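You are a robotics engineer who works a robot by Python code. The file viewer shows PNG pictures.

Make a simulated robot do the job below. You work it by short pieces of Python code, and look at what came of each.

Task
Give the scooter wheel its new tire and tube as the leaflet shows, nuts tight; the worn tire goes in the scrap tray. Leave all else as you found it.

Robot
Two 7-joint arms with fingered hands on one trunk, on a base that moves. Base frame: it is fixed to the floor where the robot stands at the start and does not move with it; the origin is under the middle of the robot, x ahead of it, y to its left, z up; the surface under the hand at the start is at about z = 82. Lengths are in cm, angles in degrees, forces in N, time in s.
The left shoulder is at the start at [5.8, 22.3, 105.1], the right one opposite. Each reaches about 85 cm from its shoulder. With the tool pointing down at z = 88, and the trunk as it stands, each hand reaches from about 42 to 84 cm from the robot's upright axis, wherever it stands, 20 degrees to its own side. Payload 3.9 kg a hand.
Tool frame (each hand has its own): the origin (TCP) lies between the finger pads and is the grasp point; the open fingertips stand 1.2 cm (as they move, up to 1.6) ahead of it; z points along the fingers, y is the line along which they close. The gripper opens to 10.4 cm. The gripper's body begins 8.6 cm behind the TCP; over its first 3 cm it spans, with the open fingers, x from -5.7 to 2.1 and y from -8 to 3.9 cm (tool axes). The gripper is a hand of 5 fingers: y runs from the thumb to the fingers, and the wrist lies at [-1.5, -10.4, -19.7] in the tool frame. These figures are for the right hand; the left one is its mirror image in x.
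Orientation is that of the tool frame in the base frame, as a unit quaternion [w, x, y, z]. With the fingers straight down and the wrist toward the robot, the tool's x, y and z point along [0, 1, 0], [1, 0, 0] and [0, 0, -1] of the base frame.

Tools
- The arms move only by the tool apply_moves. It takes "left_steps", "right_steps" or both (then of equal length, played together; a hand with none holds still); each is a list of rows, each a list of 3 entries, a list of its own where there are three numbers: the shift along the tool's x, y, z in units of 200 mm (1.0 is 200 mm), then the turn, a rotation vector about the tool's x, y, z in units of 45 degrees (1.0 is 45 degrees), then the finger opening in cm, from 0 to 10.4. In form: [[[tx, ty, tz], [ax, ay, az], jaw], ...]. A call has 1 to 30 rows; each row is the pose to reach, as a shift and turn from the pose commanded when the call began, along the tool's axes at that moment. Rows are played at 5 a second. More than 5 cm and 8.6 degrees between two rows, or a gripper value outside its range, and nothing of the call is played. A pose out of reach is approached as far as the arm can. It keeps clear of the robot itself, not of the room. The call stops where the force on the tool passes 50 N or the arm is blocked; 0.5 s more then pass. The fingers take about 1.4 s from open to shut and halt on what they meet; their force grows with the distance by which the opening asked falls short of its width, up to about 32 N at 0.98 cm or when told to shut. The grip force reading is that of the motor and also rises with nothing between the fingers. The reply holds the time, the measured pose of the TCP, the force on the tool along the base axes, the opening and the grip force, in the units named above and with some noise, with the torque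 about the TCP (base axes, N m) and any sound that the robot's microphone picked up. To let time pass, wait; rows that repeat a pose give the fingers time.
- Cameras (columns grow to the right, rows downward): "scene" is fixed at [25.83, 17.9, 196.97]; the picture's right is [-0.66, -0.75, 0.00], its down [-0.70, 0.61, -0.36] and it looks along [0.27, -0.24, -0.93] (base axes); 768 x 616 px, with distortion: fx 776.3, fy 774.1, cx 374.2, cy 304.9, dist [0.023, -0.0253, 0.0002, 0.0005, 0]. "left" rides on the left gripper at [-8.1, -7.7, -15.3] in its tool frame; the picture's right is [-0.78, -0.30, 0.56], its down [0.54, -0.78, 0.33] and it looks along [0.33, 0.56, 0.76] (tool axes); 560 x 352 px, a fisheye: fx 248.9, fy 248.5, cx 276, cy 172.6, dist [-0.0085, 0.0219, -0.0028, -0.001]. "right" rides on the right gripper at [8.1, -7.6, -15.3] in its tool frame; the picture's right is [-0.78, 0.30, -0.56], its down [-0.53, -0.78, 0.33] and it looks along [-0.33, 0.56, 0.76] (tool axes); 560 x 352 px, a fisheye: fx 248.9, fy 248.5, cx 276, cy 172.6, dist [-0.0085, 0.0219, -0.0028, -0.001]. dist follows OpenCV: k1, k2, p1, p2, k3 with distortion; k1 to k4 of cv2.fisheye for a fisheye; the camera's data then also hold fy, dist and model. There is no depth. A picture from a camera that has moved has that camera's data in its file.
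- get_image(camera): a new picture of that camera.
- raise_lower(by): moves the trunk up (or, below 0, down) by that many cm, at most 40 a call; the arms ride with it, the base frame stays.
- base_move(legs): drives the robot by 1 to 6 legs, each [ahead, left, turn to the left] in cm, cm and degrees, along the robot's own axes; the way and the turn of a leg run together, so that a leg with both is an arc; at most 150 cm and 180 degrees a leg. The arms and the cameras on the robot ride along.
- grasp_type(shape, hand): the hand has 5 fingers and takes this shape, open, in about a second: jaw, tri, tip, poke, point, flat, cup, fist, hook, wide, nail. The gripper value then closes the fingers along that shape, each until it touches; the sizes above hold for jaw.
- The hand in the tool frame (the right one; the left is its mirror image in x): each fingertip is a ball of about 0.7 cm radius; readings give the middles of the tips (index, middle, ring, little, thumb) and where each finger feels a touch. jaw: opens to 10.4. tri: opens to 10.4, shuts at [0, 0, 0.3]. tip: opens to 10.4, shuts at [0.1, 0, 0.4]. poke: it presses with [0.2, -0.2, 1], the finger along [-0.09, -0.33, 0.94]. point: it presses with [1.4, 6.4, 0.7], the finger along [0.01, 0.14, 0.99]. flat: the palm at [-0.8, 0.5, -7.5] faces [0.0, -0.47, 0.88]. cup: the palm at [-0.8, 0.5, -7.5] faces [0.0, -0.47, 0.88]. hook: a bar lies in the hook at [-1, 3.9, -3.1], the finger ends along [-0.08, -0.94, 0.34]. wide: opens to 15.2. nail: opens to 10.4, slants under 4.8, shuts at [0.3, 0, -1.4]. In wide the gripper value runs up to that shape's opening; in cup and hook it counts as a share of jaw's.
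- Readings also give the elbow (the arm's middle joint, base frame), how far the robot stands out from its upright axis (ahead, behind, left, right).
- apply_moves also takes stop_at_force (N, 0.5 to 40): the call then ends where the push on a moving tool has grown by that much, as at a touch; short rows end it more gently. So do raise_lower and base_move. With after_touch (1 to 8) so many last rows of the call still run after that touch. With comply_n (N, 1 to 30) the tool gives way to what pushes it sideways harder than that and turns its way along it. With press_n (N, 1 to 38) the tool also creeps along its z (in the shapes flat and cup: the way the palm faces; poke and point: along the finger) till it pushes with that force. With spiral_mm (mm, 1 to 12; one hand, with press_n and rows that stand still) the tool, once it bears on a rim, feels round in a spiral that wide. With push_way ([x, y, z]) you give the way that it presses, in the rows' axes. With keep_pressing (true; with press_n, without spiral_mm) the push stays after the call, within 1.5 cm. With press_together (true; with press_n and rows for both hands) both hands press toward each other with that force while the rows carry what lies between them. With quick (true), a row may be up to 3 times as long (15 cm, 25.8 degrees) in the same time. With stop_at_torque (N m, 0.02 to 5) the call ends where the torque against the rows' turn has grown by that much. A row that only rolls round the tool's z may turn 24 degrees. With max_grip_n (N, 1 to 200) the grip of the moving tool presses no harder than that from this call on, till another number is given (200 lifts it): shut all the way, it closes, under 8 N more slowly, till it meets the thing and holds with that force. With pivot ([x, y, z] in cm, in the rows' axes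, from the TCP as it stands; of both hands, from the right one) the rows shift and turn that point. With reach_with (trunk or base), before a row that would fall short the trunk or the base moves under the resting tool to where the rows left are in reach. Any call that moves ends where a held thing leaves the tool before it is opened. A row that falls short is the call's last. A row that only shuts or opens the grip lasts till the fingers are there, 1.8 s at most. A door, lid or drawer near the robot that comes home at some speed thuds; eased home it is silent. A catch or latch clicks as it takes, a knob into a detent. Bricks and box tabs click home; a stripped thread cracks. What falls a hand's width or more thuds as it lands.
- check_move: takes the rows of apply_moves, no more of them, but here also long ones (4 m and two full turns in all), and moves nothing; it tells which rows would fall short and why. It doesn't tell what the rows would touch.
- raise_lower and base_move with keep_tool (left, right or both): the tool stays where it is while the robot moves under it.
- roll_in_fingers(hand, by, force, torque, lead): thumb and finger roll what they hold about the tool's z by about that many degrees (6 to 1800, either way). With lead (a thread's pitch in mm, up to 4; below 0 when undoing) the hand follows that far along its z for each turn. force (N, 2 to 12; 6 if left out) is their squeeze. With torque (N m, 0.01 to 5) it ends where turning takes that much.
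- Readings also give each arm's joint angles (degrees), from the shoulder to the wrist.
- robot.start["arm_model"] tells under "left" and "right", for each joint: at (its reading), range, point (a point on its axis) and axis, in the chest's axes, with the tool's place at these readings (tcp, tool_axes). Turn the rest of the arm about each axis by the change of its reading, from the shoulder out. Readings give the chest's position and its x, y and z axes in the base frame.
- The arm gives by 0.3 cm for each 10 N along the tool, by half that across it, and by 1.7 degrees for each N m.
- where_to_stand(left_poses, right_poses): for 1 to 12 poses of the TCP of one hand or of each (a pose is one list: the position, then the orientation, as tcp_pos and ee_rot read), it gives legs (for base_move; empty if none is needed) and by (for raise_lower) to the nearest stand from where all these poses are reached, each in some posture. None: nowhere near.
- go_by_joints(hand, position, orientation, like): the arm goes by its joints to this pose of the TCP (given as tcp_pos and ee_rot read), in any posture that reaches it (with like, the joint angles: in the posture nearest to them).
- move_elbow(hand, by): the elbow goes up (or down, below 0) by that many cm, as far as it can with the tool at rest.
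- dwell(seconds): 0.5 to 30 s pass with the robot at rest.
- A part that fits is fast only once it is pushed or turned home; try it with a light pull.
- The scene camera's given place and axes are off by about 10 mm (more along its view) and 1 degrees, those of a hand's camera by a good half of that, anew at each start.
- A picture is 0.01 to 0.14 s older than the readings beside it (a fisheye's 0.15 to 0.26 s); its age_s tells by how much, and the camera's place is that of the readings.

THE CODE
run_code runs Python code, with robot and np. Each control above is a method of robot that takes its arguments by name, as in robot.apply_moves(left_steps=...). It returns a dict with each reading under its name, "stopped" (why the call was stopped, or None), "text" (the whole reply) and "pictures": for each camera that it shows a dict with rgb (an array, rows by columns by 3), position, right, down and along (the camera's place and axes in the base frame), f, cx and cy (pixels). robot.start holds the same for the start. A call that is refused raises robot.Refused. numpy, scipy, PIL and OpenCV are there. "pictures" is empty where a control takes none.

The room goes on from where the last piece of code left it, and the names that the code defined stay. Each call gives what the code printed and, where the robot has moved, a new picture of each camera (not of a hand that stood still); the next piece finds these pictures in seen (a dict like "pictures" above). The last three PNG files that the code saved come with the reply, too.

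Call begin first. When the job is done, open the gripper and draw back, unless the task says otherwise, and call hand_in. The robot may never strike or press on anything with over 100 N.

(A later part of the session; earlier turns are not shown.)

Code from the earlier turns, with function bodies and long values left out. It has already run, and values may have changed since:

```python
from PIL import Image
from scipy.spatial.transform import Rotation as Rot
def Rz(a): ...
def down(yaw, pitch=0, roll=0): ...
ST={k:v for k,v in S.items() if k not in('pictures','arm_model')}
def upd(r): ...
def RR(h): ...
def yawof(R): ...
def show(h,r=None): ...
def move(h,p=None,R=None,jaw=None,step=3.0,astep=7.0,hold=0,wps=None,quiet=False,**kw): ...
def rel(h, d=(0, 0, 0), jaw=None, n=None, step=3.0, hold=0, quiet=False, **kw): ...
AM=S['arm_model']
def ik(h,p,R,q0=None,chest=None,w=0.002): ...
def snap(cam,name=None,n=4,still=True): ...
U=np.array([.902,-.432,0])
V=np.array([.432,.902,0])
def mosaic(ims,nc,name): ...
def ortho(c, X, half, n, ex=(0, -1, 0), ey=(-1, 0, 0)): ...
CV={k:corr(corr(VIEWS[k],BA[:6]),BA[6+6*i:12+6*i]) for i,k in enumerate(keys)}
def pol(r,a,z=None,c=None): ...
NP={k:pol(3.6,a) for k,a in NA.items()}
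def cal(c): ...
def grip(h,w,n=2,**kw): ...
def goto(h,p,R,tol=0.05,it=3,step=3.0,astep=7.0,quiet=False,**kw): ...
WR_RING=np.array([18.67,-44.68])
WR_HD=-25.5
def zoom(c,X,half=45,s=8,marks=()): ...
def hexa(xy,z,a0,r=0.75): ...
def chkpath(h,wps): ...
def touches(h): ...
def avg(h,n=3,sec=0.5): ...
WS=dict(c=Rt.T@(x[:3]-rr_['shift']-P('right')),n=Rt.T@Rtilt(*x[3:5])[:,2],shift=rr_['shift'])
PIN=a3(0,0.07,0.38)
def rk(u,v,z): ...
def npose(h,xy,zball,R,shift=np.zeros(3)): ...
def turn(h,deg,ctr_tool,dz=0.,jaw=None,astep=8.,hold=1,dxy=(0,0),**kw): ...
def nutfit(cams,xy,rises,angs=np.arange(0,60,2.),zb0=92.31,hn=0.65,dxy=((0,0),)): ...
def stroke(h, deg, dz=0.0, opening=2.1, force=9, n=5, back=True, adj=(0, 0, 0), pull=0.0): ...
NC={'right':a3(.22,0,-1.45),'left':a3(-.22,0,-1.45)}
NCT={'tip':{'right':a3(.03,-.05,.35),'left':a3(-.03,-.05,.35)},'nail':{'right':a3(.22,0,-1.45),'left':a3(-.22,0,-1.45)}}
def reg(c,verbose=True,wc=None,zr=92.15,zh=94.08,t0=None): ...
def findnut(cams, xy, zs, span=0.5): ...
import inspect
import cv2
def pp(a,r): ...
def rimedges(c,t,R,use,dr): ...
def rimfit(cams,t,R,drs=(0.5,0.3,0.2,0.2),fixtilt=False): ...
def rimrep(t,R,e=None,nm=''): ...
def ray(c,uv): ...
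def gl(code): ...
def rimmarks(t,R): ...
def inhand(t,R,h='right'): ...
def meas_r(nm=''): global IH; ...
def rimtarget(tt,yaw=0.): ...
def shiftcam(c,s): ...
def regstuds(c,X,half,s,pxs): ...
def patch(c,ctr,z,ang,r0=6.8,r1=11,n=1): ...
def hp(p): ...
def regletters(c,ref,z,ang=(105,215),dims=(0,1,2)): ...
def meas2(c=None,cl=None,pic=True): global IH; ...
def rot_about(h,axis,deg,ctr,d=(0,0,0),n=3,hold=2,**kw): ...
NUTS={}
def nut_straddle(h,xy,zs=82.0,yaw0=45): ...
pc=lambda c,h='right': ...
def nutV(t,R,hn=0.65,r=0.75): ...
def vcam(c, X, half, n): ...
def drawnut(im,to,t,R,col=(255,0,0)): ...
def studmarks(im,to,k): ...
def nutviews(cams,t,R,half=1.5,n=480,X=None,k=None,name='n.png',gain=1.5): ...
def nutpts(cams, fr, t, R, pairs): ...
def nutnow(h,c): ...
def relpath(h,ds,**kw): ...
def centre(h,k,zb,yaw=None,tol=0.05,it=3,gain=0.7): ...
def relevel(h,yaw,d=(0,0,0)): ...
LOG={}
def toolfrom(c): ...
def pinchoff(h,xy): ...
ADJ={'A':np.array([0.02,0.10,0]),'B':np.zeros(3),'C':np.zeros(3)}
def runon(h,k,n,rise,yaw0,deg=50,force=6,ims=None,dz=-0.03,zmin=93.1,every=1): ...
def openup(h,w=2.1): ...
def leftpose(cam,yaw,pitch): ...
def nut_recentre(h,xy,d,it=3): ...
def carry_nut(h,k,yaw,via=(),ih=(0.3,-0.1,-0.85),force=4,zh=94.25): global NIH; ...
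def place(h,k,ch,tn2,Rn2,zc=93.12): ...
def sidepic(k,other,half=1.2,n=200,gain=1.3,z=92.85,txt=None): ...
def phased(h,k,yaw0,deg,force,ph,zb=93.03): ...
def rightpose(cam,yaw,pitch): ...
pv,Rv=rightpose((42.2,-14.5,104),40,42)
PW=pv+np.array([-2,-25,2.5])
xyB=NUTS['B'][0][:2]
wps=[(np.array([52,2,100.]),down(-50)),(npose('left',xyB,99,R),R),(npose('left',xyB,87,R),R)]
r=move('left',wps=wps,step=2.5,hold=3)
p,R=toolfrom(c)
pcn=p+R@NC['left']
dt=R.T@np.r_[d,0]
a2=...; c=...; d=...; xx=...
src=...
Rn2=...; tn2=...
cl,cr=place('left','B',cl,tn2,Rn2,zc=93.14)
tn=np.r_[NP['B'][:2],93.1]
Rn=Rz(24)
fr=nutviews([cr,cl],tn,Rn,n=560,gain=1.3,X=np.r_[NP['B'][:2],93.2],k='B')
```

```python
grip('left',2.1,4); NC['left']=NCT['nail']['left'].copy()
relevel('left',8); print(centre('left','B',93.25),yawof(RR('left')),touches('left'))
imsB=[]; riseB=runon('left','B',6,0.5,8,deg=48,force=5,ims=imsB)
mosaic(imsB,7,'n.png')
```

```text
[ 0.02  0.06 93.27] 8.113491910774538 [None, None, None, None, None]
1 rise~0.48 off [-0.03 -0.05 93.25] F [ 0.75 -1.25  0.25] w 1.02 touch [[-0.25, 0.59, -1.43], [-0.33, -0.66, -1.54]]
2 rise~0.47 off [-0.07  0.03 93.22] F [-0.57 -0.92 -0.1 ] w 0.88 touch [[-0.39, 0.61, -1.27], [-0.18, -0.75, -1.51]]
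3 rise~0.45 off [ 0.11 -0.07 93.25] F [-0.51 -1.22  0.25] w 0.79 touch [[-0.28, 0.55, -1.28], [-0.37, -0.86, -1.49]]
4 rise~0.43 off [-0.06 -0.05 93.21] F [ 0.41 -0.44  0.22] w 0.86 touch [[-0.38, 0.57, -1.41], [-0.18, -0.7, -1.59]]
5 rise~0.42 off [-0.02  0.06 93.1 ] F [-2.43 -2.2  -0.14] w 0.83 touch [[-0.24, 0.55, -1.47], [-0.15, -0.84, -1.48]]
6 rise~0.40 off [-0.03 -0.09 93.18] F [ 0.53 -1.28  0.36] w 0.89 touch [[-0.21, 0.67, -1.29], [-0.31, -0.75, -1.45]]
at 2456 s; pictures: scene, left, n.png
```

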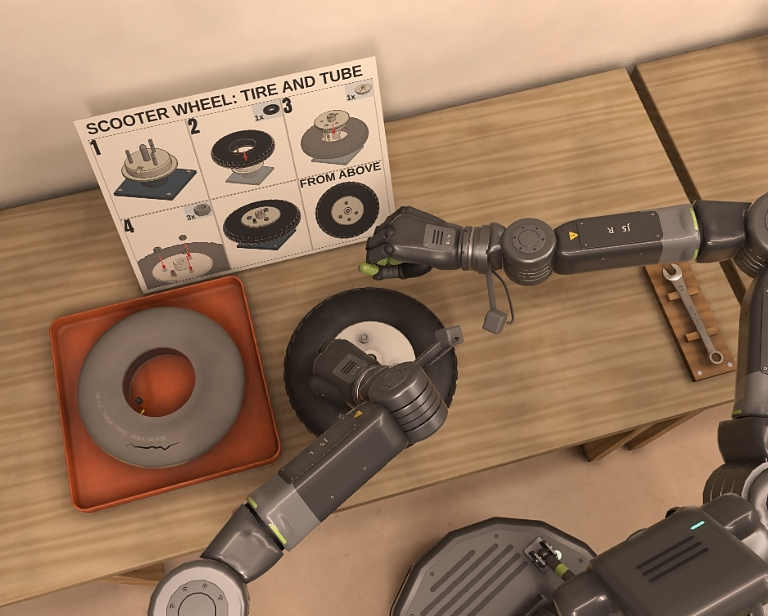

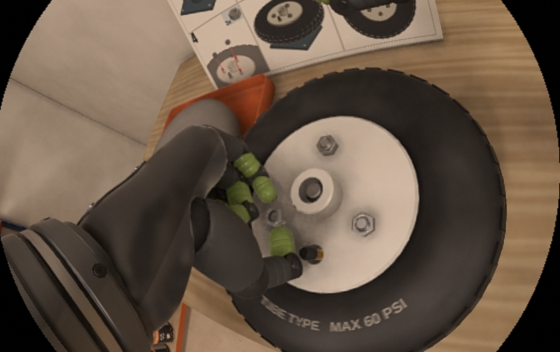

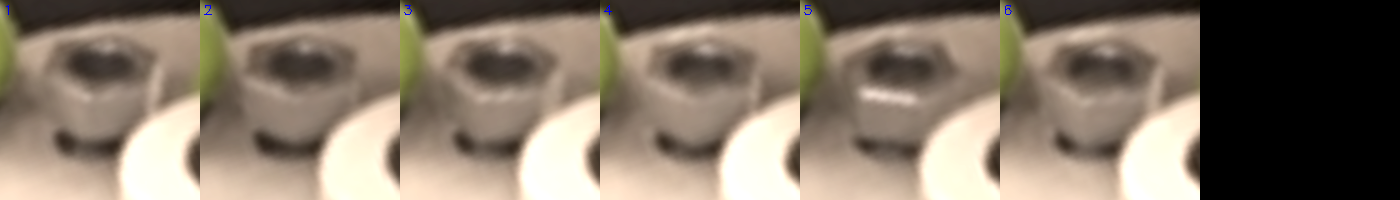

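```python
ADJ['B']=np.array([0,-0.05,0])
riseB=runon('left','B',29,riseB+0.03,8,deg=48,force=7,ims=imsB,dz=-0.018,zmin=93.06)
mosaic(imsB,7,'n.png')
```

```text
7 rise~0.41 off [ 0.02  0.04 93.25] F [-0.34 -0.29 -0.21] w 0.84 touch [[-0.37, 0.62, -1.44], [-0.2, -0.78, -1.61]]
8 rise~0.40 off [ 0.04  0.03 93.09] F [-1.82 -2.9   0.14] w 0.85 touch [[-0.1, 0.58, -1.41], [-0.15, -0.78, -1.6]]
9 rise~0.38 off [-0.01 -0.02 93.07] F [-1.88  0.22  0.35] w 0.85 touch [[-0.36, 0.51, -1.38], [-0.34, -0.76, -1.5]]
10 rise~0.36 off [ 0.05  0.04 93.21] F [ 0.11  0.54 -0.31] w 0.8 touch [[-0.37, 0.51, -1.32], [-0.19, -0.78, -1.54]]
11 rise~0.35 off [ 0.    0.07 93.17] F [-2.52  0.47  1.14] w 0.82 touch [[-0.33, 0.52, -1.37], [-0.37, -0.79, -1.47]]
12 rise~0.33 off [-0.1  -0.09 93.05] F [-1.9  -0.7   0.71] w 0.83 touch [[-0.39, 0.65, -1.35], [-0.2, -0.8, -1.44]]
13 rise~0.31 off [ 0.05 -0.01 93.07] F [-2.79 -3.67 -0.01] w 0.77 touch [[-0.1, 0.65, -1.43], [-0.11, -0.92, -1.55]]
14 rise~0.30 off [ 0.08 -0.03 93.08] F [ 1.07 -0.39  0.18] w 0.85 touch [[-0.4, 0.57, -1.37], [-0.34, -0.72, -1.65]]
15 rise~0.28 off [-0.08  0.07 93.05] F [ 0.1  -0.05  0.23] w 0.85 touch [[-0.47, 0.59, -1.42], [-0.25, -0.84, -1.5]]
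16 rise~0.26 off [ 0.08 -0.04 93.05] F [-2.42 -2.35  0.83] w 0.72 touch [[-0.2, 0.47, -1.4], [-0.14, -0.95, -1.56]]
17 rise~0.25 off [ 0.03  0.   93.05] F [ 0.48 -0.46  2.83] w 0.79 touch [[-0.49, 0.72, -1.21], [-0.33, -0.87, -1.58]]
18 rise~0.23 off [-0.07  0.   93.07] F [-0.53  0.52  1.05] w 0.9 touch [[-0.33, 0.61, -1.44], [-0.19, -0.7, -1.62]]
19 rise~0.21 off [-0.01 -0.04 93.03] F [-1.23 -2.35  3.16] w 0.77 touch [[-0.32, 0.83, -1.18], [0.03, -0.84, -1.46]]
20 rise~0.20 off [-0.02 -0.   93.03] F [-0.43  1.37  3.09] w 0.91 touch [[-0.48, 0.72, -1.22], [-0.29, -0.8, -1.58]]
21 rise~0.18 off [ 0.02 -0.04 93.08] F [ 0.3  -0.39  3.15] w 0.99 touch [[-0.5, 0.72, -1.18], [-0.18, -0.85, -1.56]]
stopped in row 4 (left hand): the held thing left the tool; the commanded pose is now the measured one
at 2558 s; pictures: scene, left, n.png
```

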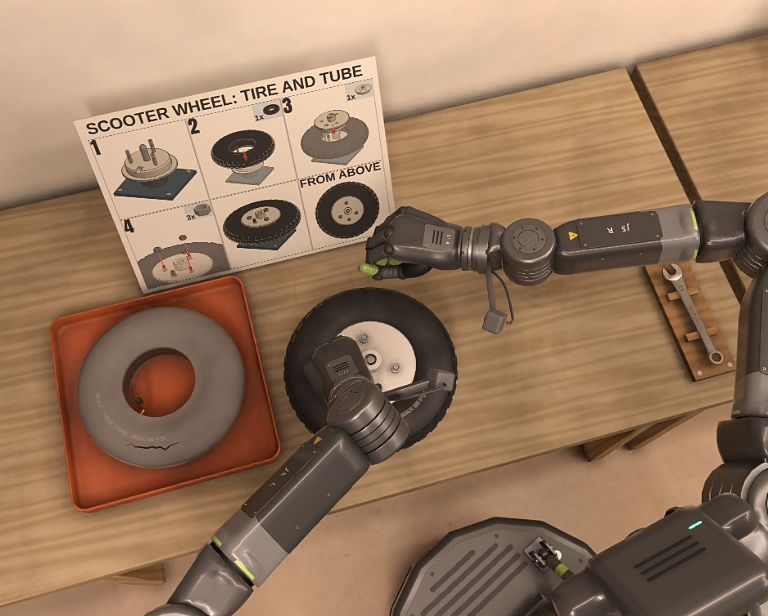

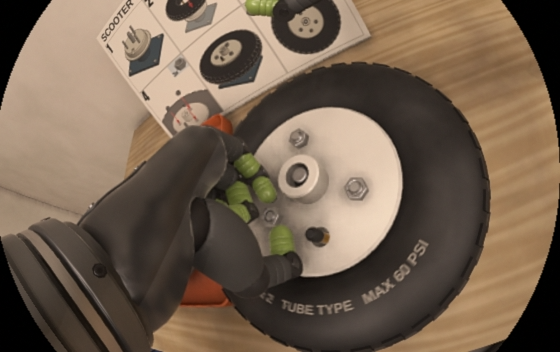

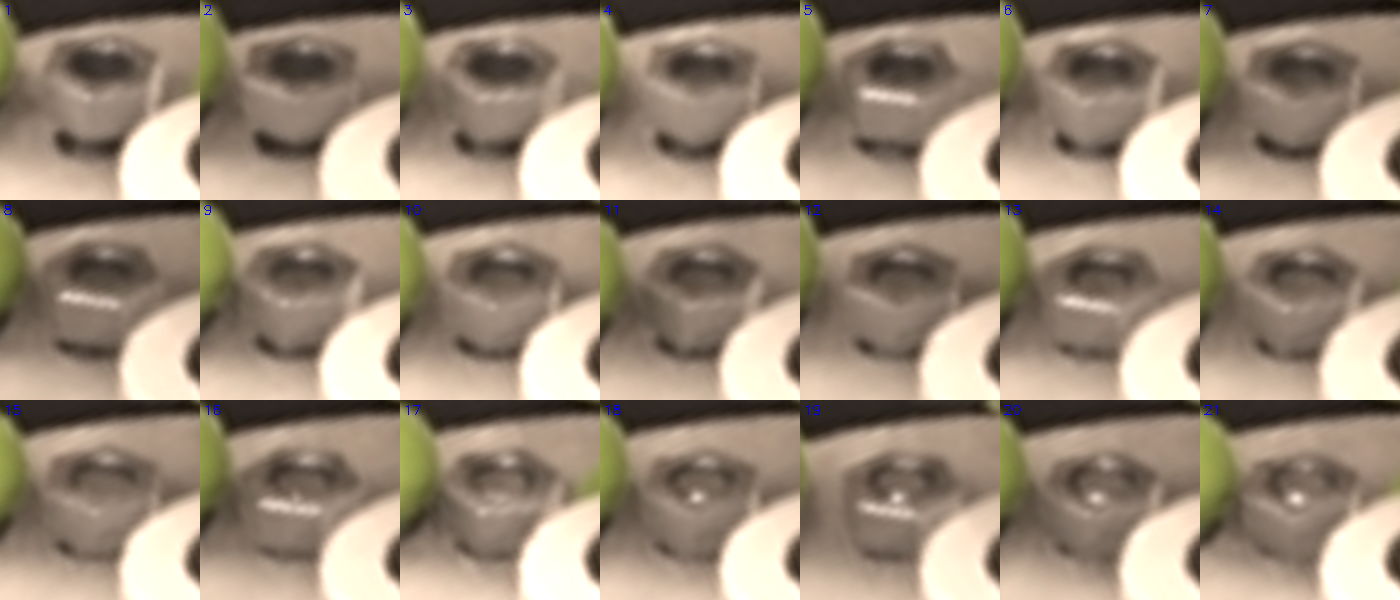

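```python
def runon(h,k,n,rise,yaw0,deg=50,force=6,ims=None,dz=-0.03,zmin=93.1,every=1):
    other='left' if h=='right' else 'right'; xy=NP[k][:2]
    for j in range(n):
        zb=max(zmin,92.74+rise)
        off=pinchoff(h,xy); d=np.r_[-off[:2],zb-off[2]]
        if np.linalg.norm(d)>.07: rel(h,np.clip(d*.7,-.2,.2),hold=1,quiet=True)
        i=stroke(h,-deg,dz=dz,force=force,back=False,adj=ADJ[k])
        if i['stop']:
            print('STOP',i['stop'][:70],yawof(RR(h)))
            if 'held thing' not in i['stop']: return rise
            openup(h); relevel(h,yaw0); continue
        openup(h); rise-=0.125*deg/360; LOG[k]=LOG.get(k,0)+1
        if ims is not None and LOG[k]%every==0: ims.append(sidepic(k,other,txt=LOG[k]))
        print(LOG[k],'off',off,'F',i['F'],'w',i['w'],'touch',[None if t is None else t.tolist() for t in (i['t'][0],i['t'][4])])
        R_=RR(h); tilt=np.degrees(np.arccos(-R_[2,2]))
        if tilt>1.0 or abs(yawof(R_)+deg-yaw0)>2: r=relevel(h,yaw0,np.array((0,0,-dz))-ADJ[k])
        else: r=turn(h,deg,NC[h],dz=-dz,dxy=-ADJ[k][:2],astep=12,quick=True)
        if r['stopped']:
            print(r['stopped'][:70])
            if 'held thing' not in r['stopped']: return rise
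            openup(h); relevel(h,yaw0,(0,0,0.05))
    return rise
openup('left'); relevel('left',8,(0,0,0.05))
riseB=runon('left','B',21,0.2,8,deg=48,force=8,ims=imsB,dz=-0.01,zmin=93.11)
mosaic(imsB[21:],7,'n.png')
```

```text
22 off [-0.19 -0.08 93.08] F [-5.23 -3.11  0.06] w 0.76 touch [[-0.1, 0.51, -1.3], [-0.06, -0.87, -1.51]]
23 off [ 0.07  0.02 93.07] F [-2.04  1.05  0.34] w 0.72 touch [[-0.26, 0.45, -1.32], [-0.3, -0.74, -1.53]]
24 off [ 0.06 -0.02 93.11] F [-0.87 -1.36 -0.25] w 0.8 touch [[-0.34, 0.52, -1.22], [-0.15, -0.75, -1.31]]
25 off [ 0.06 -0.04 93.1 ] F [-0.53 -0.47  0.52] w 0.84 touch [[-0.48, 0.73, -1.37], [-0.14, -0.77, -1.32]]
26 off [-0.01 -0.05 93.1 ] F [-1.1  -0.68  0.65] w 0.81 touch [[-0.22, 0.76, -0.91], [-0.3, -0.76, -1.28]]
27 off [-0.04  0.06 93.09] F [-0.14 -0.9   0.66] w 0.87 touch [[-0.18, 0.42, -1.01], [-0.08, -0.81, -1.14]]
28 off [ 0.05  0.02 93.09] F [ 0.16 -0.86  0.3 ] w 0.84 touch [[-0.4, 0.68, -1.06], [-0.11, -0.82, -1.12]]
29 off [ 0.03 -0.07 93.15] F [ 0.99 -1.69  0.51] w 0.92 touch [[-0.41, 0.66, -1.1], [-0.08, -0.82, -1.09]]
30 off [-0.08  0.02 93.14] F [-0.35 -0.52  0.4 ] w 0.96 touch [[-0.1, 0.58, -0.92], [-0.31, -0.77, -1.06]]
31 off [-0.05  0.02 93.08] F [-0.41 -1.08  2.71] w 0.87 touch [[-0.05, 0.48, -1.04], [-0.04, -0.77, -1.03]]
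32 off [ 0.04 -0.04 93.08] F [ 0.2  -0.24  0.2 ] w 0.89 touch [[-0.49, 0.6, -1.14], [-0.04, -0.82, -1.01]]
33 off [ 0.04 -0.06 93.11] F [-1.   -1.47  0.01] w 0.93 touch [[-0.22, 0.63, -0.88], [-0.12, -0.93, -0.89]]
34 off [ 0.01 -0.   93.09] F [-0.41 -1.34  0.6 ] w 0.86 touch [[-0.09, 0.51, -1.02], [-0.1, -0.78, -1.04]]
35 off [ 0.08 -0.01 93.1 ] F [ 0.38 -0.48  0.29] w 0.86 touch [[-0.37, 0.54, -1.16], [0.01, -0.79, -0.99]]
36 off [ 0.09  0.05 93.12] F [1.14 0.11 2.9 ] w 0.94 touch [[-0.28, 0.67, -0.85], [-0.02, -0.8, -0.89]]
37 off [-0.02 -0.01 93.15] F [ 1.02 -0.39  1.97] w 0.7 touch [[-0.37, 0.59, -0.8], [0.07, -0.78, -0.78]]
38 off [-0.11 -0.   93.09] F [-0.69 -0.8   2.74] w 0.87 touch [[-0.08, 0.46, -0.93], [-0.07, -0.75, -0.84]]
39 off [-0.06 -0.01 93.13] F [-1.65 -0.54  3.15] w 0.84 touch [[-0.08, 0.57, -0.86], [-0.13, -0.74, -0.94]]
40 off [-0.07  0.05 93.1 ] F [-1.19 -0.65  1.96] w 0.86 touch [[-0.01, 0.53, -0.85], [-0.18, -0.77, -1.02]]
41 off [-0.02 -0.06 93.14] F [-1.19 -0.75  1.56] w 0.73 touch [[-0.01, 0.54, -0.8], [0.01, -0.75, -0.78]]
42 off [ 0.06 -0.01 93.06] F [ 0.19 -0.26  1.53] w 0.86 touch [[-0.01, 0.54, -0.92], [-0.09, -0.82, -0.93]]
at 2700 s; pictures: scene, left, n.png
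```

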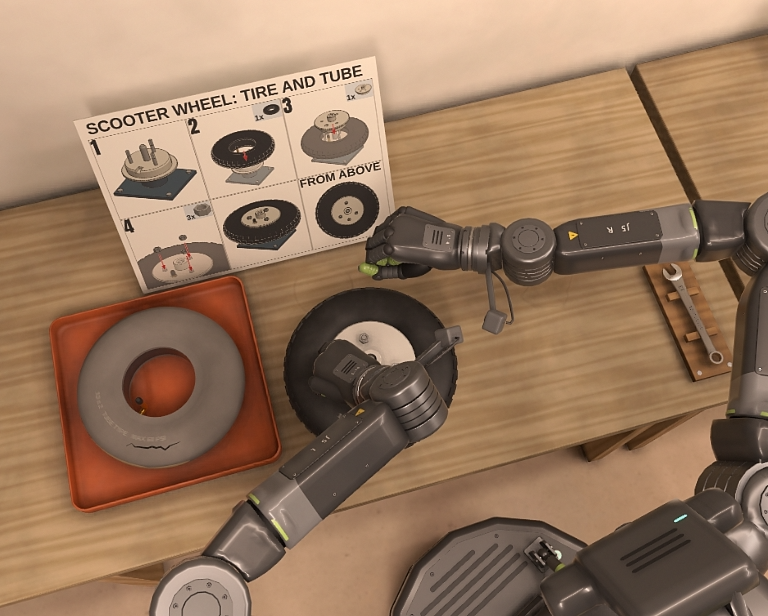

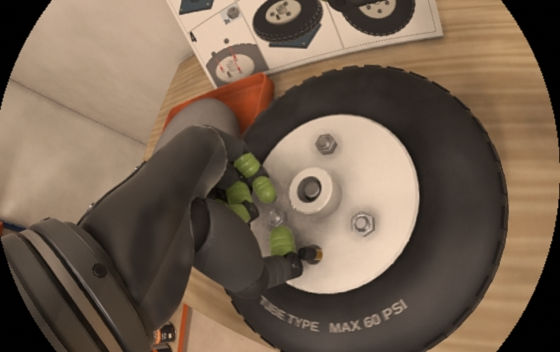

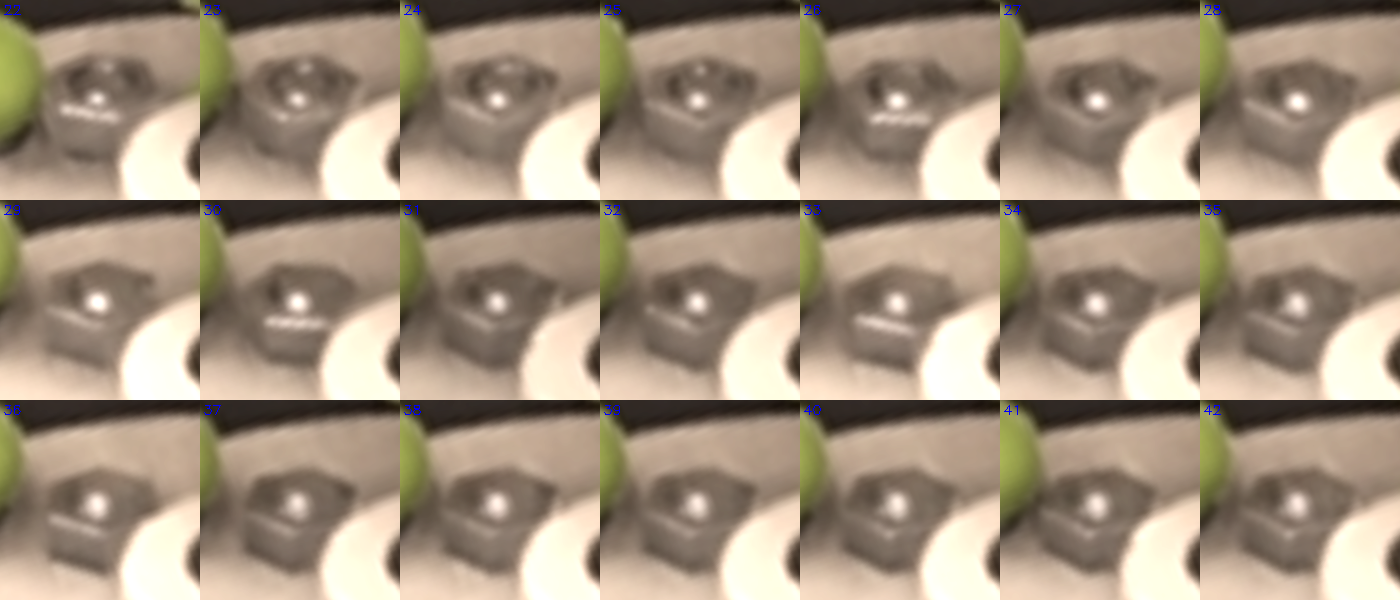

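```python
rel('left',(0,0,6),step=1.2,stop_at_force=4)
r=move('left',np.array([57.7,6,102.]),down(-42),step=2.5,hold=3)
upd(robot.dwell(seconds=0.5))
cl=reg(cal(snap('left'))); cr=reg(cal(snap('right'))); cs=cal(snap('scene'))
NP['A']=np.array([52.99,-4.34])
tl=[];COR={}
for k in 'ABC':
    b=nutfit([cl,cr],NP[k][:2],[-0.06,-0.03,0.0],angs=np.arange(0,60,1.)); print(k,b); COR[k]=b[1]
    for c_ in (cl,cr):
        im,to,frm=vcam(c_,np.r_[NP[k][:2],92.65],1.2,300); tl.append(drawnut(im,to,np.r_[NP[k][:2],92.635+b[2]],Rz(b[1])))
mosaic([tl[i] for i in (0,2,4,1,3,5)],3,'n.png')
Image.fromarray(cs['rgb'][45:300,65:410]).resize((1380,1020),Image.LANCZOS).save('leaf.png')
print(WS)
```

```text
left p [49.36  0.94 97.76] yaw 8.2 z [ 0.    0.02 -1.  ] F [-1.2 -0.9  0.2] T [ 0.   -0.05  0.  ] w 2.12 gf 0.1 stop: None
left p [ 57.77   5.88 102.13] yaw -42.2 z [-0.   -0.01 -1.  ] F [-0.5 -0.4 -0.1] T [ 0.    0.   -0.02] w 2.12 gf 0.0 stop: None
reg left [-0.14 -0.01 -0.25] 36 96
reg right [-0.    0.09 -0.14] 36 82
A (np.float64(81.68027535779511), np.float64(13.0), -0.03, (0, 0))
B (np.float64(53.874313941625275), np.float64(58.0), -0.03, (0, 0))
C (np.float64(68.78197846621804), np.float64(47.0), -0.06, (0, 0))
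{'c': array([ 9.39, -0.56,  1.21]), 'n': array([-0.03, -0.11, -0.99]), 'shift': array([0.05, 0.03, 0.07])}
at 2706 s; pictures: scene, left, n.png, leaf.png
```

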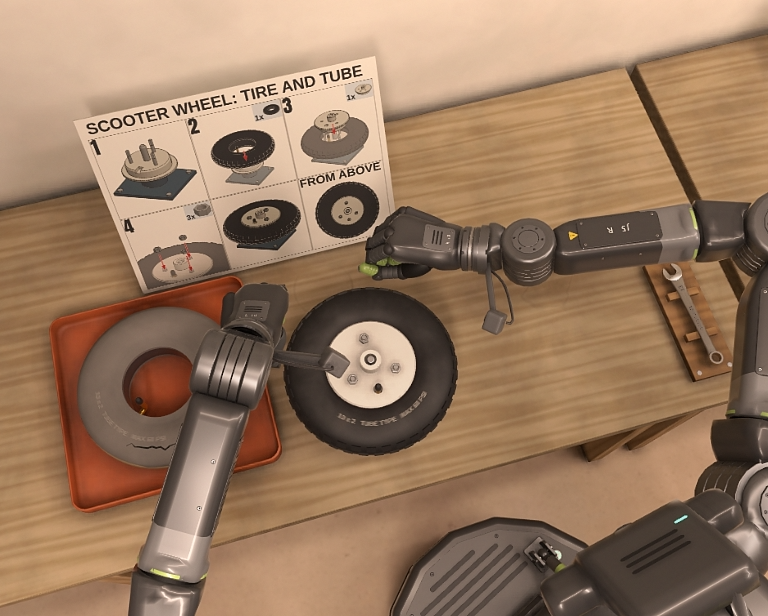

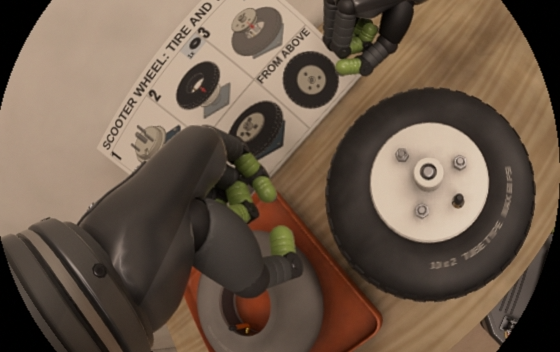

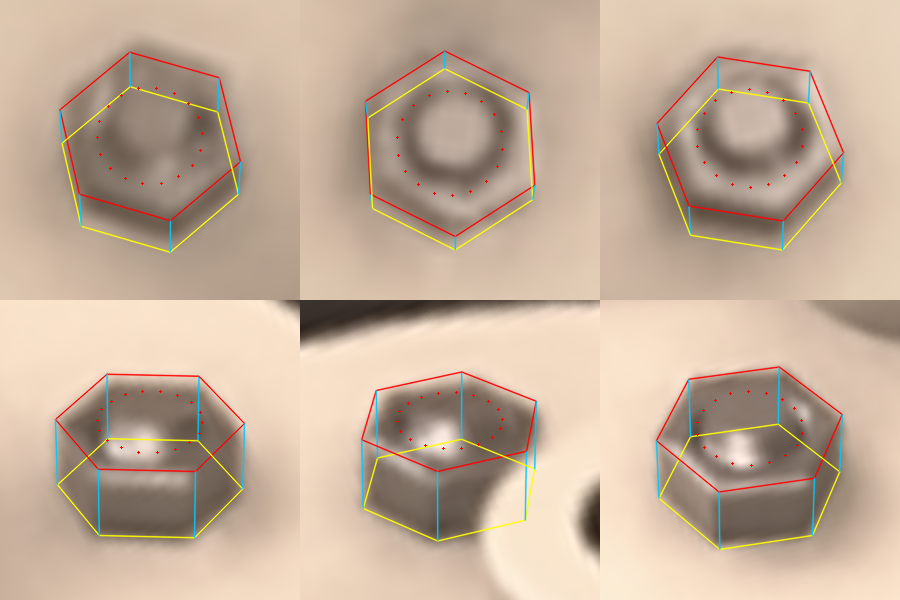

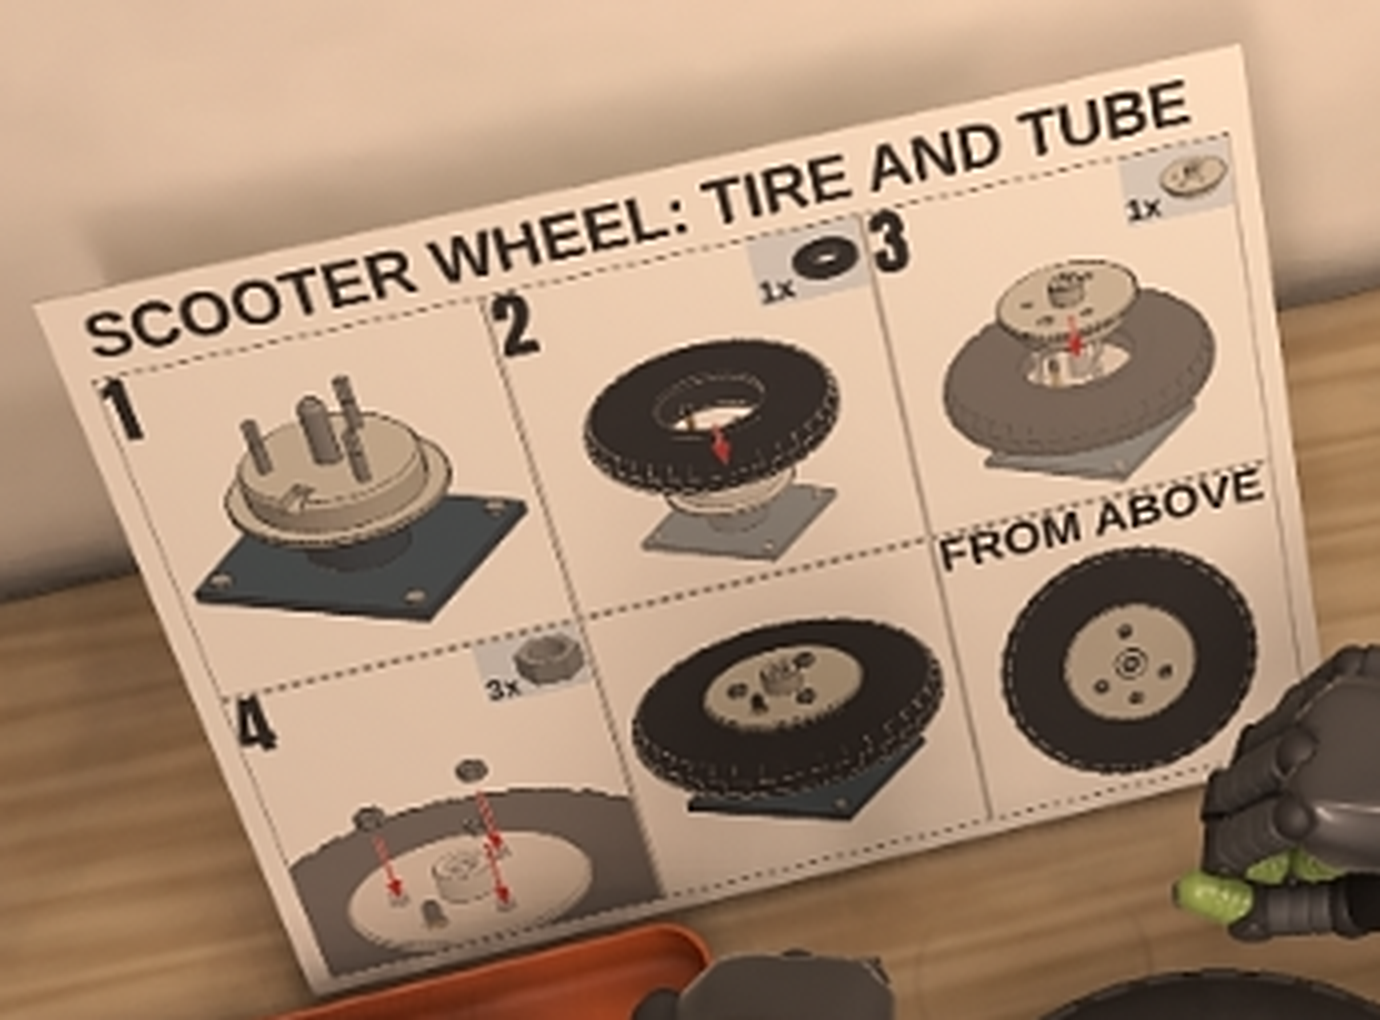

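```python
print(PIN,WR_RING,WR_HD)
old=[reg(CV[k],False) if False else CV[k] for k in ('c0','c1','c4','c5')]
for k,xy in [('A',(52.93,-4.31)),('B',(49.33,.79)),('C',(46.72,-4.87))]:
    print(k,nutfit(old,np.array(xy),[-0.03,0.0,0.03],angs=np.arange(0,60,1.)))
def wpose(k,hd,d=8.6,z=93.3): return pol(d,hd,z,NP[k][:2]),down(hd+90)
for k,hds in [('A',(-47,-90)),('C',(-133,-165)),('C',(-73,-120)),('B',(58,20)),('B',(-2,-30))]:
    ps_=[list(map(float,np.r_[wpose(k,h_)[0],np.roll(Rot.from_matrix(wpose(k,h_)[1]).as_quat(),1)])) for h_ in hds]
    print(k,hds,robot.where_to_stand(right_poses=ps_)['text'][:200])
```

```text
[0.   0.07 0.38] [ 18.67 -44.68] -25.5
A (np.float64(145.89798762793197), np.float64(36.0), 0.0, (0, 0))
B (np.float64(110.52697107163124), np.float64(36.0), 0.03, (0, 0))
C (np.float64(73.57487494711445), np.float64(30.0), 0.03, (0, 0))
A (-47, -90) legs: []
by: 0.0
C (-133, -165) legs: []
by: 0.0
C (-73, -120) legs: []
by: 0.0
B (58, 20) legs: [[15.0, 7.5, 0.0]]
by: 0.0
B (-2, -30) legs: [[7.5, 0.0, 0.0]]
by: 0.0
at 2706 s; pictures: scene
```

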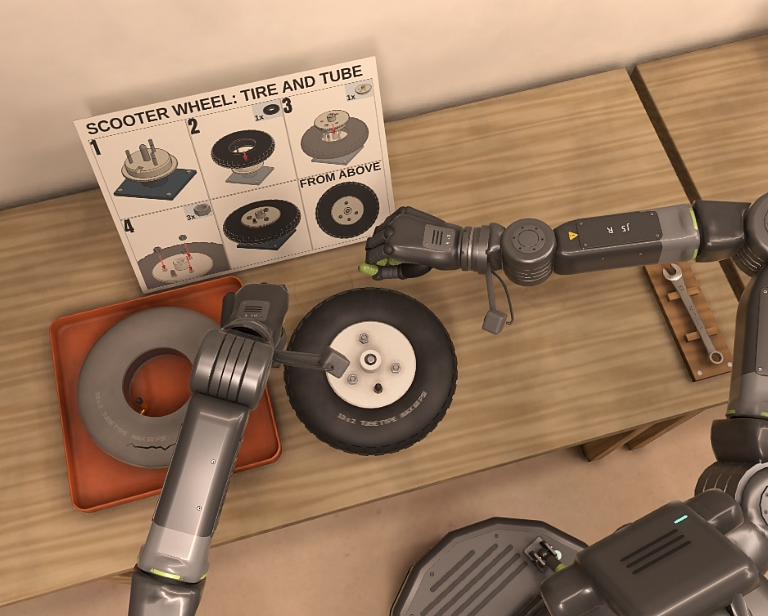

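```python
print(ST['stands out'],ST['chest position'],ST['chest axes'],ST['trunk travel left (down, up)'],ST['robot x, y, heading'])
print(AM['right']['range'])
qn=np.array([99,37,-43,106,77,-104,31.]); qs=[qn,np.array([109.8,51.6,-81.6,102.6,120.3,-62.7,-27.6])]
for sh in [(0,0),(4.3,9),(8.6,18),(11,15)]:
    out=[]
    for k,hd in [('B',58),('B',40),('B',20),('B',-2),('A',-47),('A',-80),('C',-73),('C',-133),('C',-165)]:
        p,R=wpose(k,hd); best=min((ik('right',p-np.r_[sh,0],R,q0) for q0 in qs),key=lambda x:x[1]); out.append((k,hd,round(best[1],2),best[0].round().astype(int).tolist()))
    print(sh); [print('   ',o) for o in out]
```

```text
[63.8, 41.9, 44.6, 55.5] [1.63, -0.07, 106.77] [[0.9884, 0.0001, -0.1521], [0.0, 1.0, 0.0006], [0.1521, -0.0006, 0.9884]] [-18.6, 20.6] [0.11, -0.12, 0.1]
[[-66.0, 170.0], [-23.0, 147.0], [-147.0, 147.0], [2.0, 144.0], [-164.0, 164.0], [-115.0, 115.0], [-172.0, 172.0]]
(0, 0)
    ('B', 58, 0.72, [105, -20, -84, 8, 121, -111, -111])
    ('B', 40, 0.01, [104, -10, -82, 21, 122, -101, -93])
    ('B', 20, 0.0, [103, 5, -83, 44, 122, -85, -70])
    ('B', -2, 0.0, [104, 18, -87, 64, 118, -69, -45])
    ('A', -47, 0.0, [82, 31, -51, 90, 70, -82, 6])
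    ('A', -80, 0.0, [82, 36, -55, 108, 53, -94, 48])
    ('C', -73, 0.0, [79, 41, -52, 119, 58, -95, 47])
    ('C', -133, 0.0, [115, 27, -92, 125, 80, -114, 136])
    ('C', -165, 0.0, [122, 12, -100, 112, 104, -114, 170])
(4.3, 9)
    ('B', 58, 0.0, [102, 10, -82, 58, 125, -103, -92])
    ('B', 40, 0.0, [102, 17, -82, 62, 125, -94, -80])
    ('B', 20, 0.0, [102, 25, -83, 70, 123, -82, -64])
    ('B', -2, 0.0, [104, 36, -86, 82, 118, -70, -44])
    ('A', -47, 0.0, [76, 46, -44, 100, 77, -83, 1])
    ('A', -80, 0.0, [76, 53, -48, 119, 61, -91, 43])
    ('C', -73, 0.0, [73, 61, -45, 128, 68, -88, 41])
    ('C', -133, 0.0, [117, 46, -92, 141, 80, -114, 132])
    ('C', -165, 0.0, [157, 13, -131, 131, 117, -80, 160])
(8.6, 18)
    ('B', 58, 0.0, [101, 29, -81, 80, 128, -102, -89])
    ('B', 40, 0.0, [101, 34, -81, 81, 127, -94, -78])
    ('B', 20, 0.0, [102, 42, -82, 86, 125, -84, -65])
    ('B', -2, 0.0, [104, 52, -85, 94, 120, -73, -48])
    ('A', -47, 0.0, [108, 70, -89, 105, 101, -62, -9])
    ('A', -80, 0.0, [75, 76, -49, 123, 73, -78, 35])
    ('C', -73, 0.0, [108, 88, -84, 131, 83, -68, 29])
    ('C', -133, 2.9, [116, 68, -86, 143, 81, -114, 111])
    ('C', -165, 0.93, [132, 47, -106, 143, 104, -114, 165])
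(11, 15)
    ('B', 58, 0.0, [101, 27, -81, 86, 128, -98, -83])
    ('B', 40, 0.0, [101, 33, -81, 87, 127, -90, -73])
    ('B', 20, 0.0, [102, 42, -83, 92, 125, -80, -59])
    ('B', -2, 0.0, [104, 51, -86, 101, 119, -69, -41])
    ('A', -47, 0.0, [108, 71, -88, 113, 97, -61, -1])
    ('A', -80, 0.0, [75, 74, -48, 130, 72, -81, 43])
    ('C', -73, 0.0, [108, 87, -83, 138, 81, -70, 37])
    ('C', -133, 4.33, [123, 59, -93, 143, 91, -114, 122])
    ('C', -165, 1.6, [142, 35, -113, 143, 113, -104, 171])
at 2706 s; pictures: none, as the robot has not moved
```

```python
r=move('right',np.array([50,-22,101.]),down(40,10),step=2.5,astep=6)
upd(robot.grasp_type(shape='tri',hand='right')); grip('right',3.2,3)
upd(robot.grasp_type(shape='fist',hand='left'))
r=upd(robot.base_move(legs=[[5.0,10.4,0]],stop_at_force=10)); print(r['stopped'],ST['robot x, y, heading'])
upd(robot.dwell(seconds=0.5))
cl=reg(cal(snap('left'))); cr=reg(cal(snap('right'))); show('right'); show('left')
```

```text
right p [ 50.09 -22.1  101.15] yaw 39.9 z [ 0.14  0.11 -0.98] F [0.5 0.8 0.3] T [ 0.    0.01 -0.01] w 9.59 gf 0.1 stop: None
None [5.06, 10.28, 0.0]
reg left [-0.13 -0.06 -0.3 ] 36 96
reg right [ 0.07 -0.05 -0.2 ] 36 96
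right p [ 54.99 -11.96 101.07] yaw 39.9 z [ 0.14  0.11 -0.98] F [0.1 1.4 0. ] T [-0.01  0.03 -0.01] w 3.19 gf 0.2 stop: None
left p [ 62.88  16.2  102.17] yaw -42.1 z [-0. -0. -1.] F [-0.1 -0.1  0.1] T [ 0.01  0.   -0.02] w 9.6 gf 0.0 stop: None
at 2717 s; pictures: scene, right, left
```

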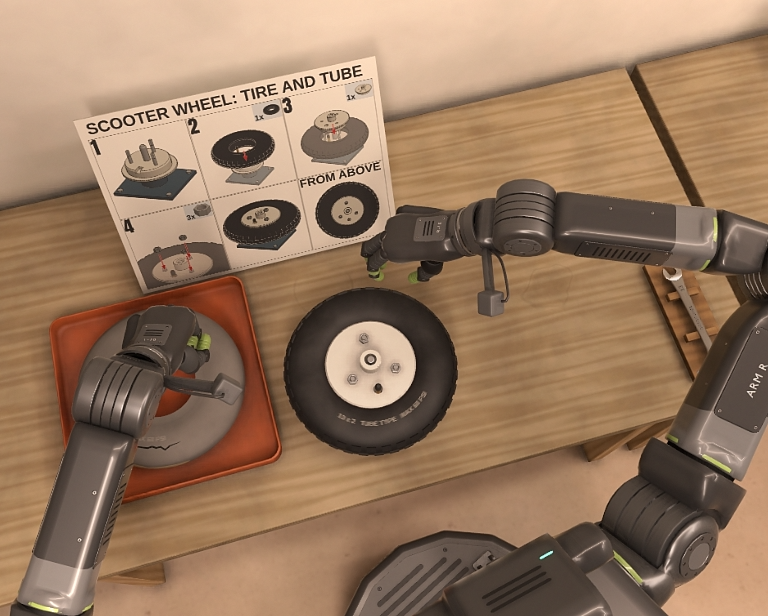

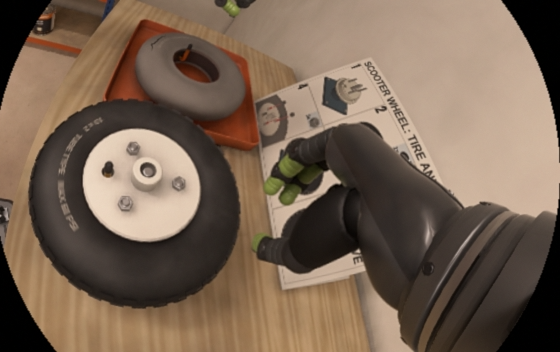

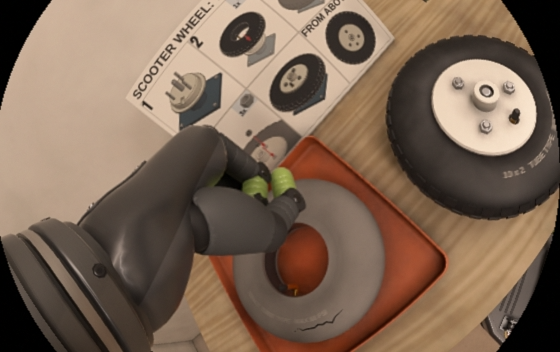

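```python
Rw=down(WR_HD+90); pw=rk(8.5,0,84.83)
wps=[(np.array([42,-32,99.]),down(50)),(pw+[0,0,7],Rw)]
print(chkpath('right',wps+[(pw,Rw)]))
r=move('right',wps=wps,step=2.5,hold=3); print(ST['right_joint angles'],ST['right_elbow'])
plA,RlA=leftpose((48.4,8.2,103.6),-47,42); print(plA,chkpath('left',[(plA,RlA)]))
r=move('left',plA,RlA,step=2,astep=5,stop_at_force=5,hold=2); print(ST['left_joint angles'],ST['left_elbow'])
upd(robot.dwell(seconds=0.5))
c=cal(snap('right'))
im=ortho(c,rk(7.5,0,84.68),10,1000,ex=np.r_[U[:2],0],ey=-np.r_[V[:2],0])[300:700].copy()
for u in range(-2,18): cv2.line(im,(int((u+2.5)*50),195),(int((u+2.5)*50),205),(255,0,0),1)
cv2.line(im,(0,200),(1000,200),(255,0,0),1)
Image.fromarray(im).save('w.png')
```

```text
(7, 'every row is in reach\nright fingertips at the last pose, as now bent (base frame): [[26.6, -45.9, 84.4], [28.1, -46.6, 84.4], [28.3, -50.0, 90.4], [29.3, -50.6, 91.0], [25.4, -50.5, 84.5]]')
right p [ 26.36 -48.44  91.72] yaw 64.2 z [ 0. -0. -1.] F [-0.2  1.   0. ] T [ 0.01 -0.02  0.02] w 3.19 gf 0.1 stop: None
[123.0, 115.4, -91.4, 88.1, 117.3, -108.1, -80.3] [-0.9, -42.35, 101.3]
[65.21  2.05 97.38] (3, 'every row is in reach\nleft fingertips at the last pose, as now bent (base frame): [[61.8, 4.8, 101.3], [62.9, 5.9, 101.1], [63.7, 7.4, 101.3], [64.3, 8.5, 101.6], [63.7, 0.7, 100.0]]')
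left p [65.16  1.81 97.31] yaw -46.8 z [ 0.46 -0.49 -0.74] F [0.3 0.1 1.3] T [ 0.09  0.08 -0.03] w 9.6 gf 0.0 stop: None
[84.6, 27.0, -74.3, 99.2, 32.5, -31.2, 46.5] [39.44, 45.55, 99.78]
at 2729 s; pictures: scene, right, left, w.png
```

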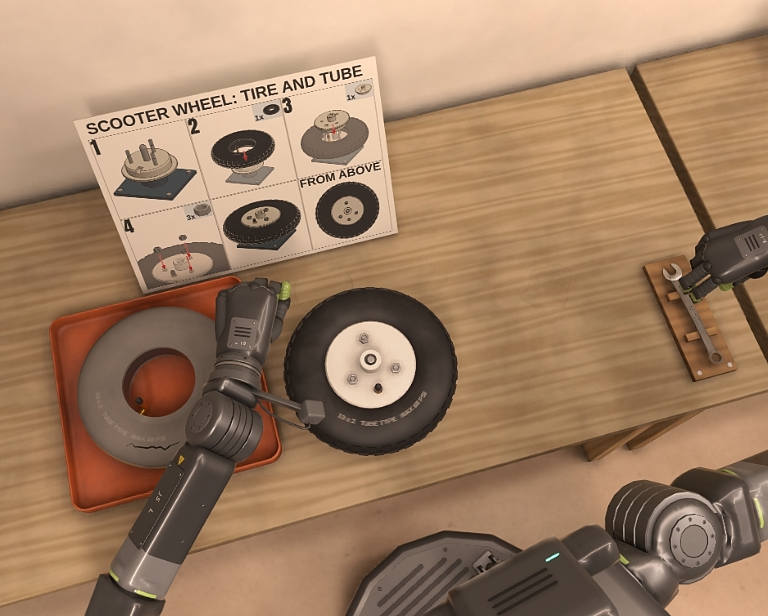

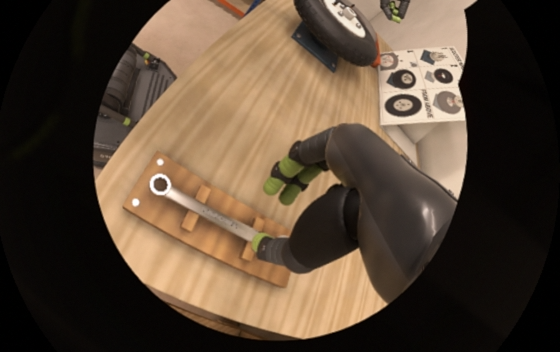

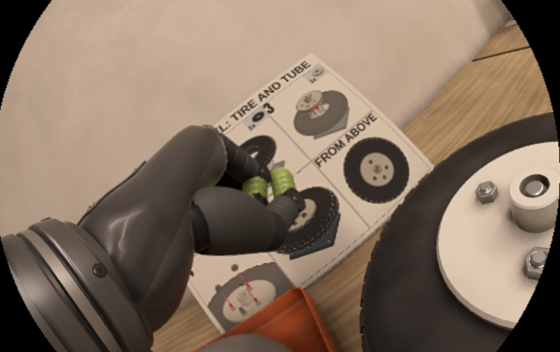

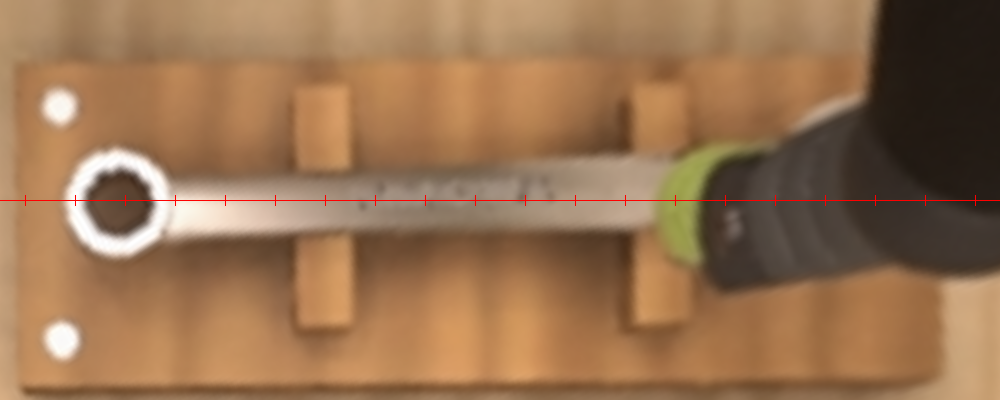

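```python
Rw=down(WR_HD+1.0+90); pw=rk(8.35,0.06,84.83)
r=move('right',pw+[0,0,2],Rw,step=1.5,hold=2)
r=move('right',pw,Rw,step=0.5,stop_at_force=3); assert not r['stopped']
r=goto('right',pw,Rw)
c0=cal(snap('right'))
r=grip('right',0,5,max_grip_n=4); show('right'); a=avg('right',n=2); print(a)
c1=cal(snap('right'))
tl=[]
for c in (c0,c1):
    im=ortho(c,rk(7.5,0,84.68),10,1000,ex=np.r_[U[:2],0],ey=-np.r_[V[:2],0])[330:670].copy(); cv2.line(im,(0,170),(1000,170),(255,0,0),1); tl.append(im)
mosaic(tl,1,'w.png')
```

```text
right p [ 26.3  -48.15  86.83] yaw 65.8 z [-0.  0. -1.] F [ 0.5  0.  -0.3] T [ 0.01  0.03 -0.01] w 3.19 gf 0.1 stop: None
right p [ 26.23 -48.18  84.9 ] yaw 65.8 z [-0.  0. -1.] F [-0.8 -0.1  0.6] T [0.02 0.04 0.  ] w 3.19 gf 0.0 stop: None
right p [ 26.1  -48.34  84.87] yaw 65.3 z [ 0. -0. -1.] F [0.4 0.  0.3] T [ 0.01 -0.02 -0.02] w 3.19 gf 0.0 stop: None
right p [ 26.11 -48.33  84.88] yaw 65.3 z [ 0. -0. -1.] F [-0.8 -0.7  0.8] T [-0.04 -0.01 -0.02] w 0.74 gf 3.6 stop: None
{'F': array([0.09, 0.3 , 0.53]), 'T': array([-0.  , -0.01, -0.03]), 'touch': [array([0.93, 0.55, 0.36]), array([-0.79,  0.57,  0.39]), None, None, array([ 0.  , -0.78,  0.4 ])], 'tips': array([[ 0.95,  1.08,  0.44],
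       [-0.81,  1.01,  0.39],
       [-2.49, -0.59, -6.2 ],
       [-3.7 , -0.7 , -6.72],
       [ 0.  , -1.4 ,  0.35]])}
at 2739 s; pictures: scene, right, w.png
```

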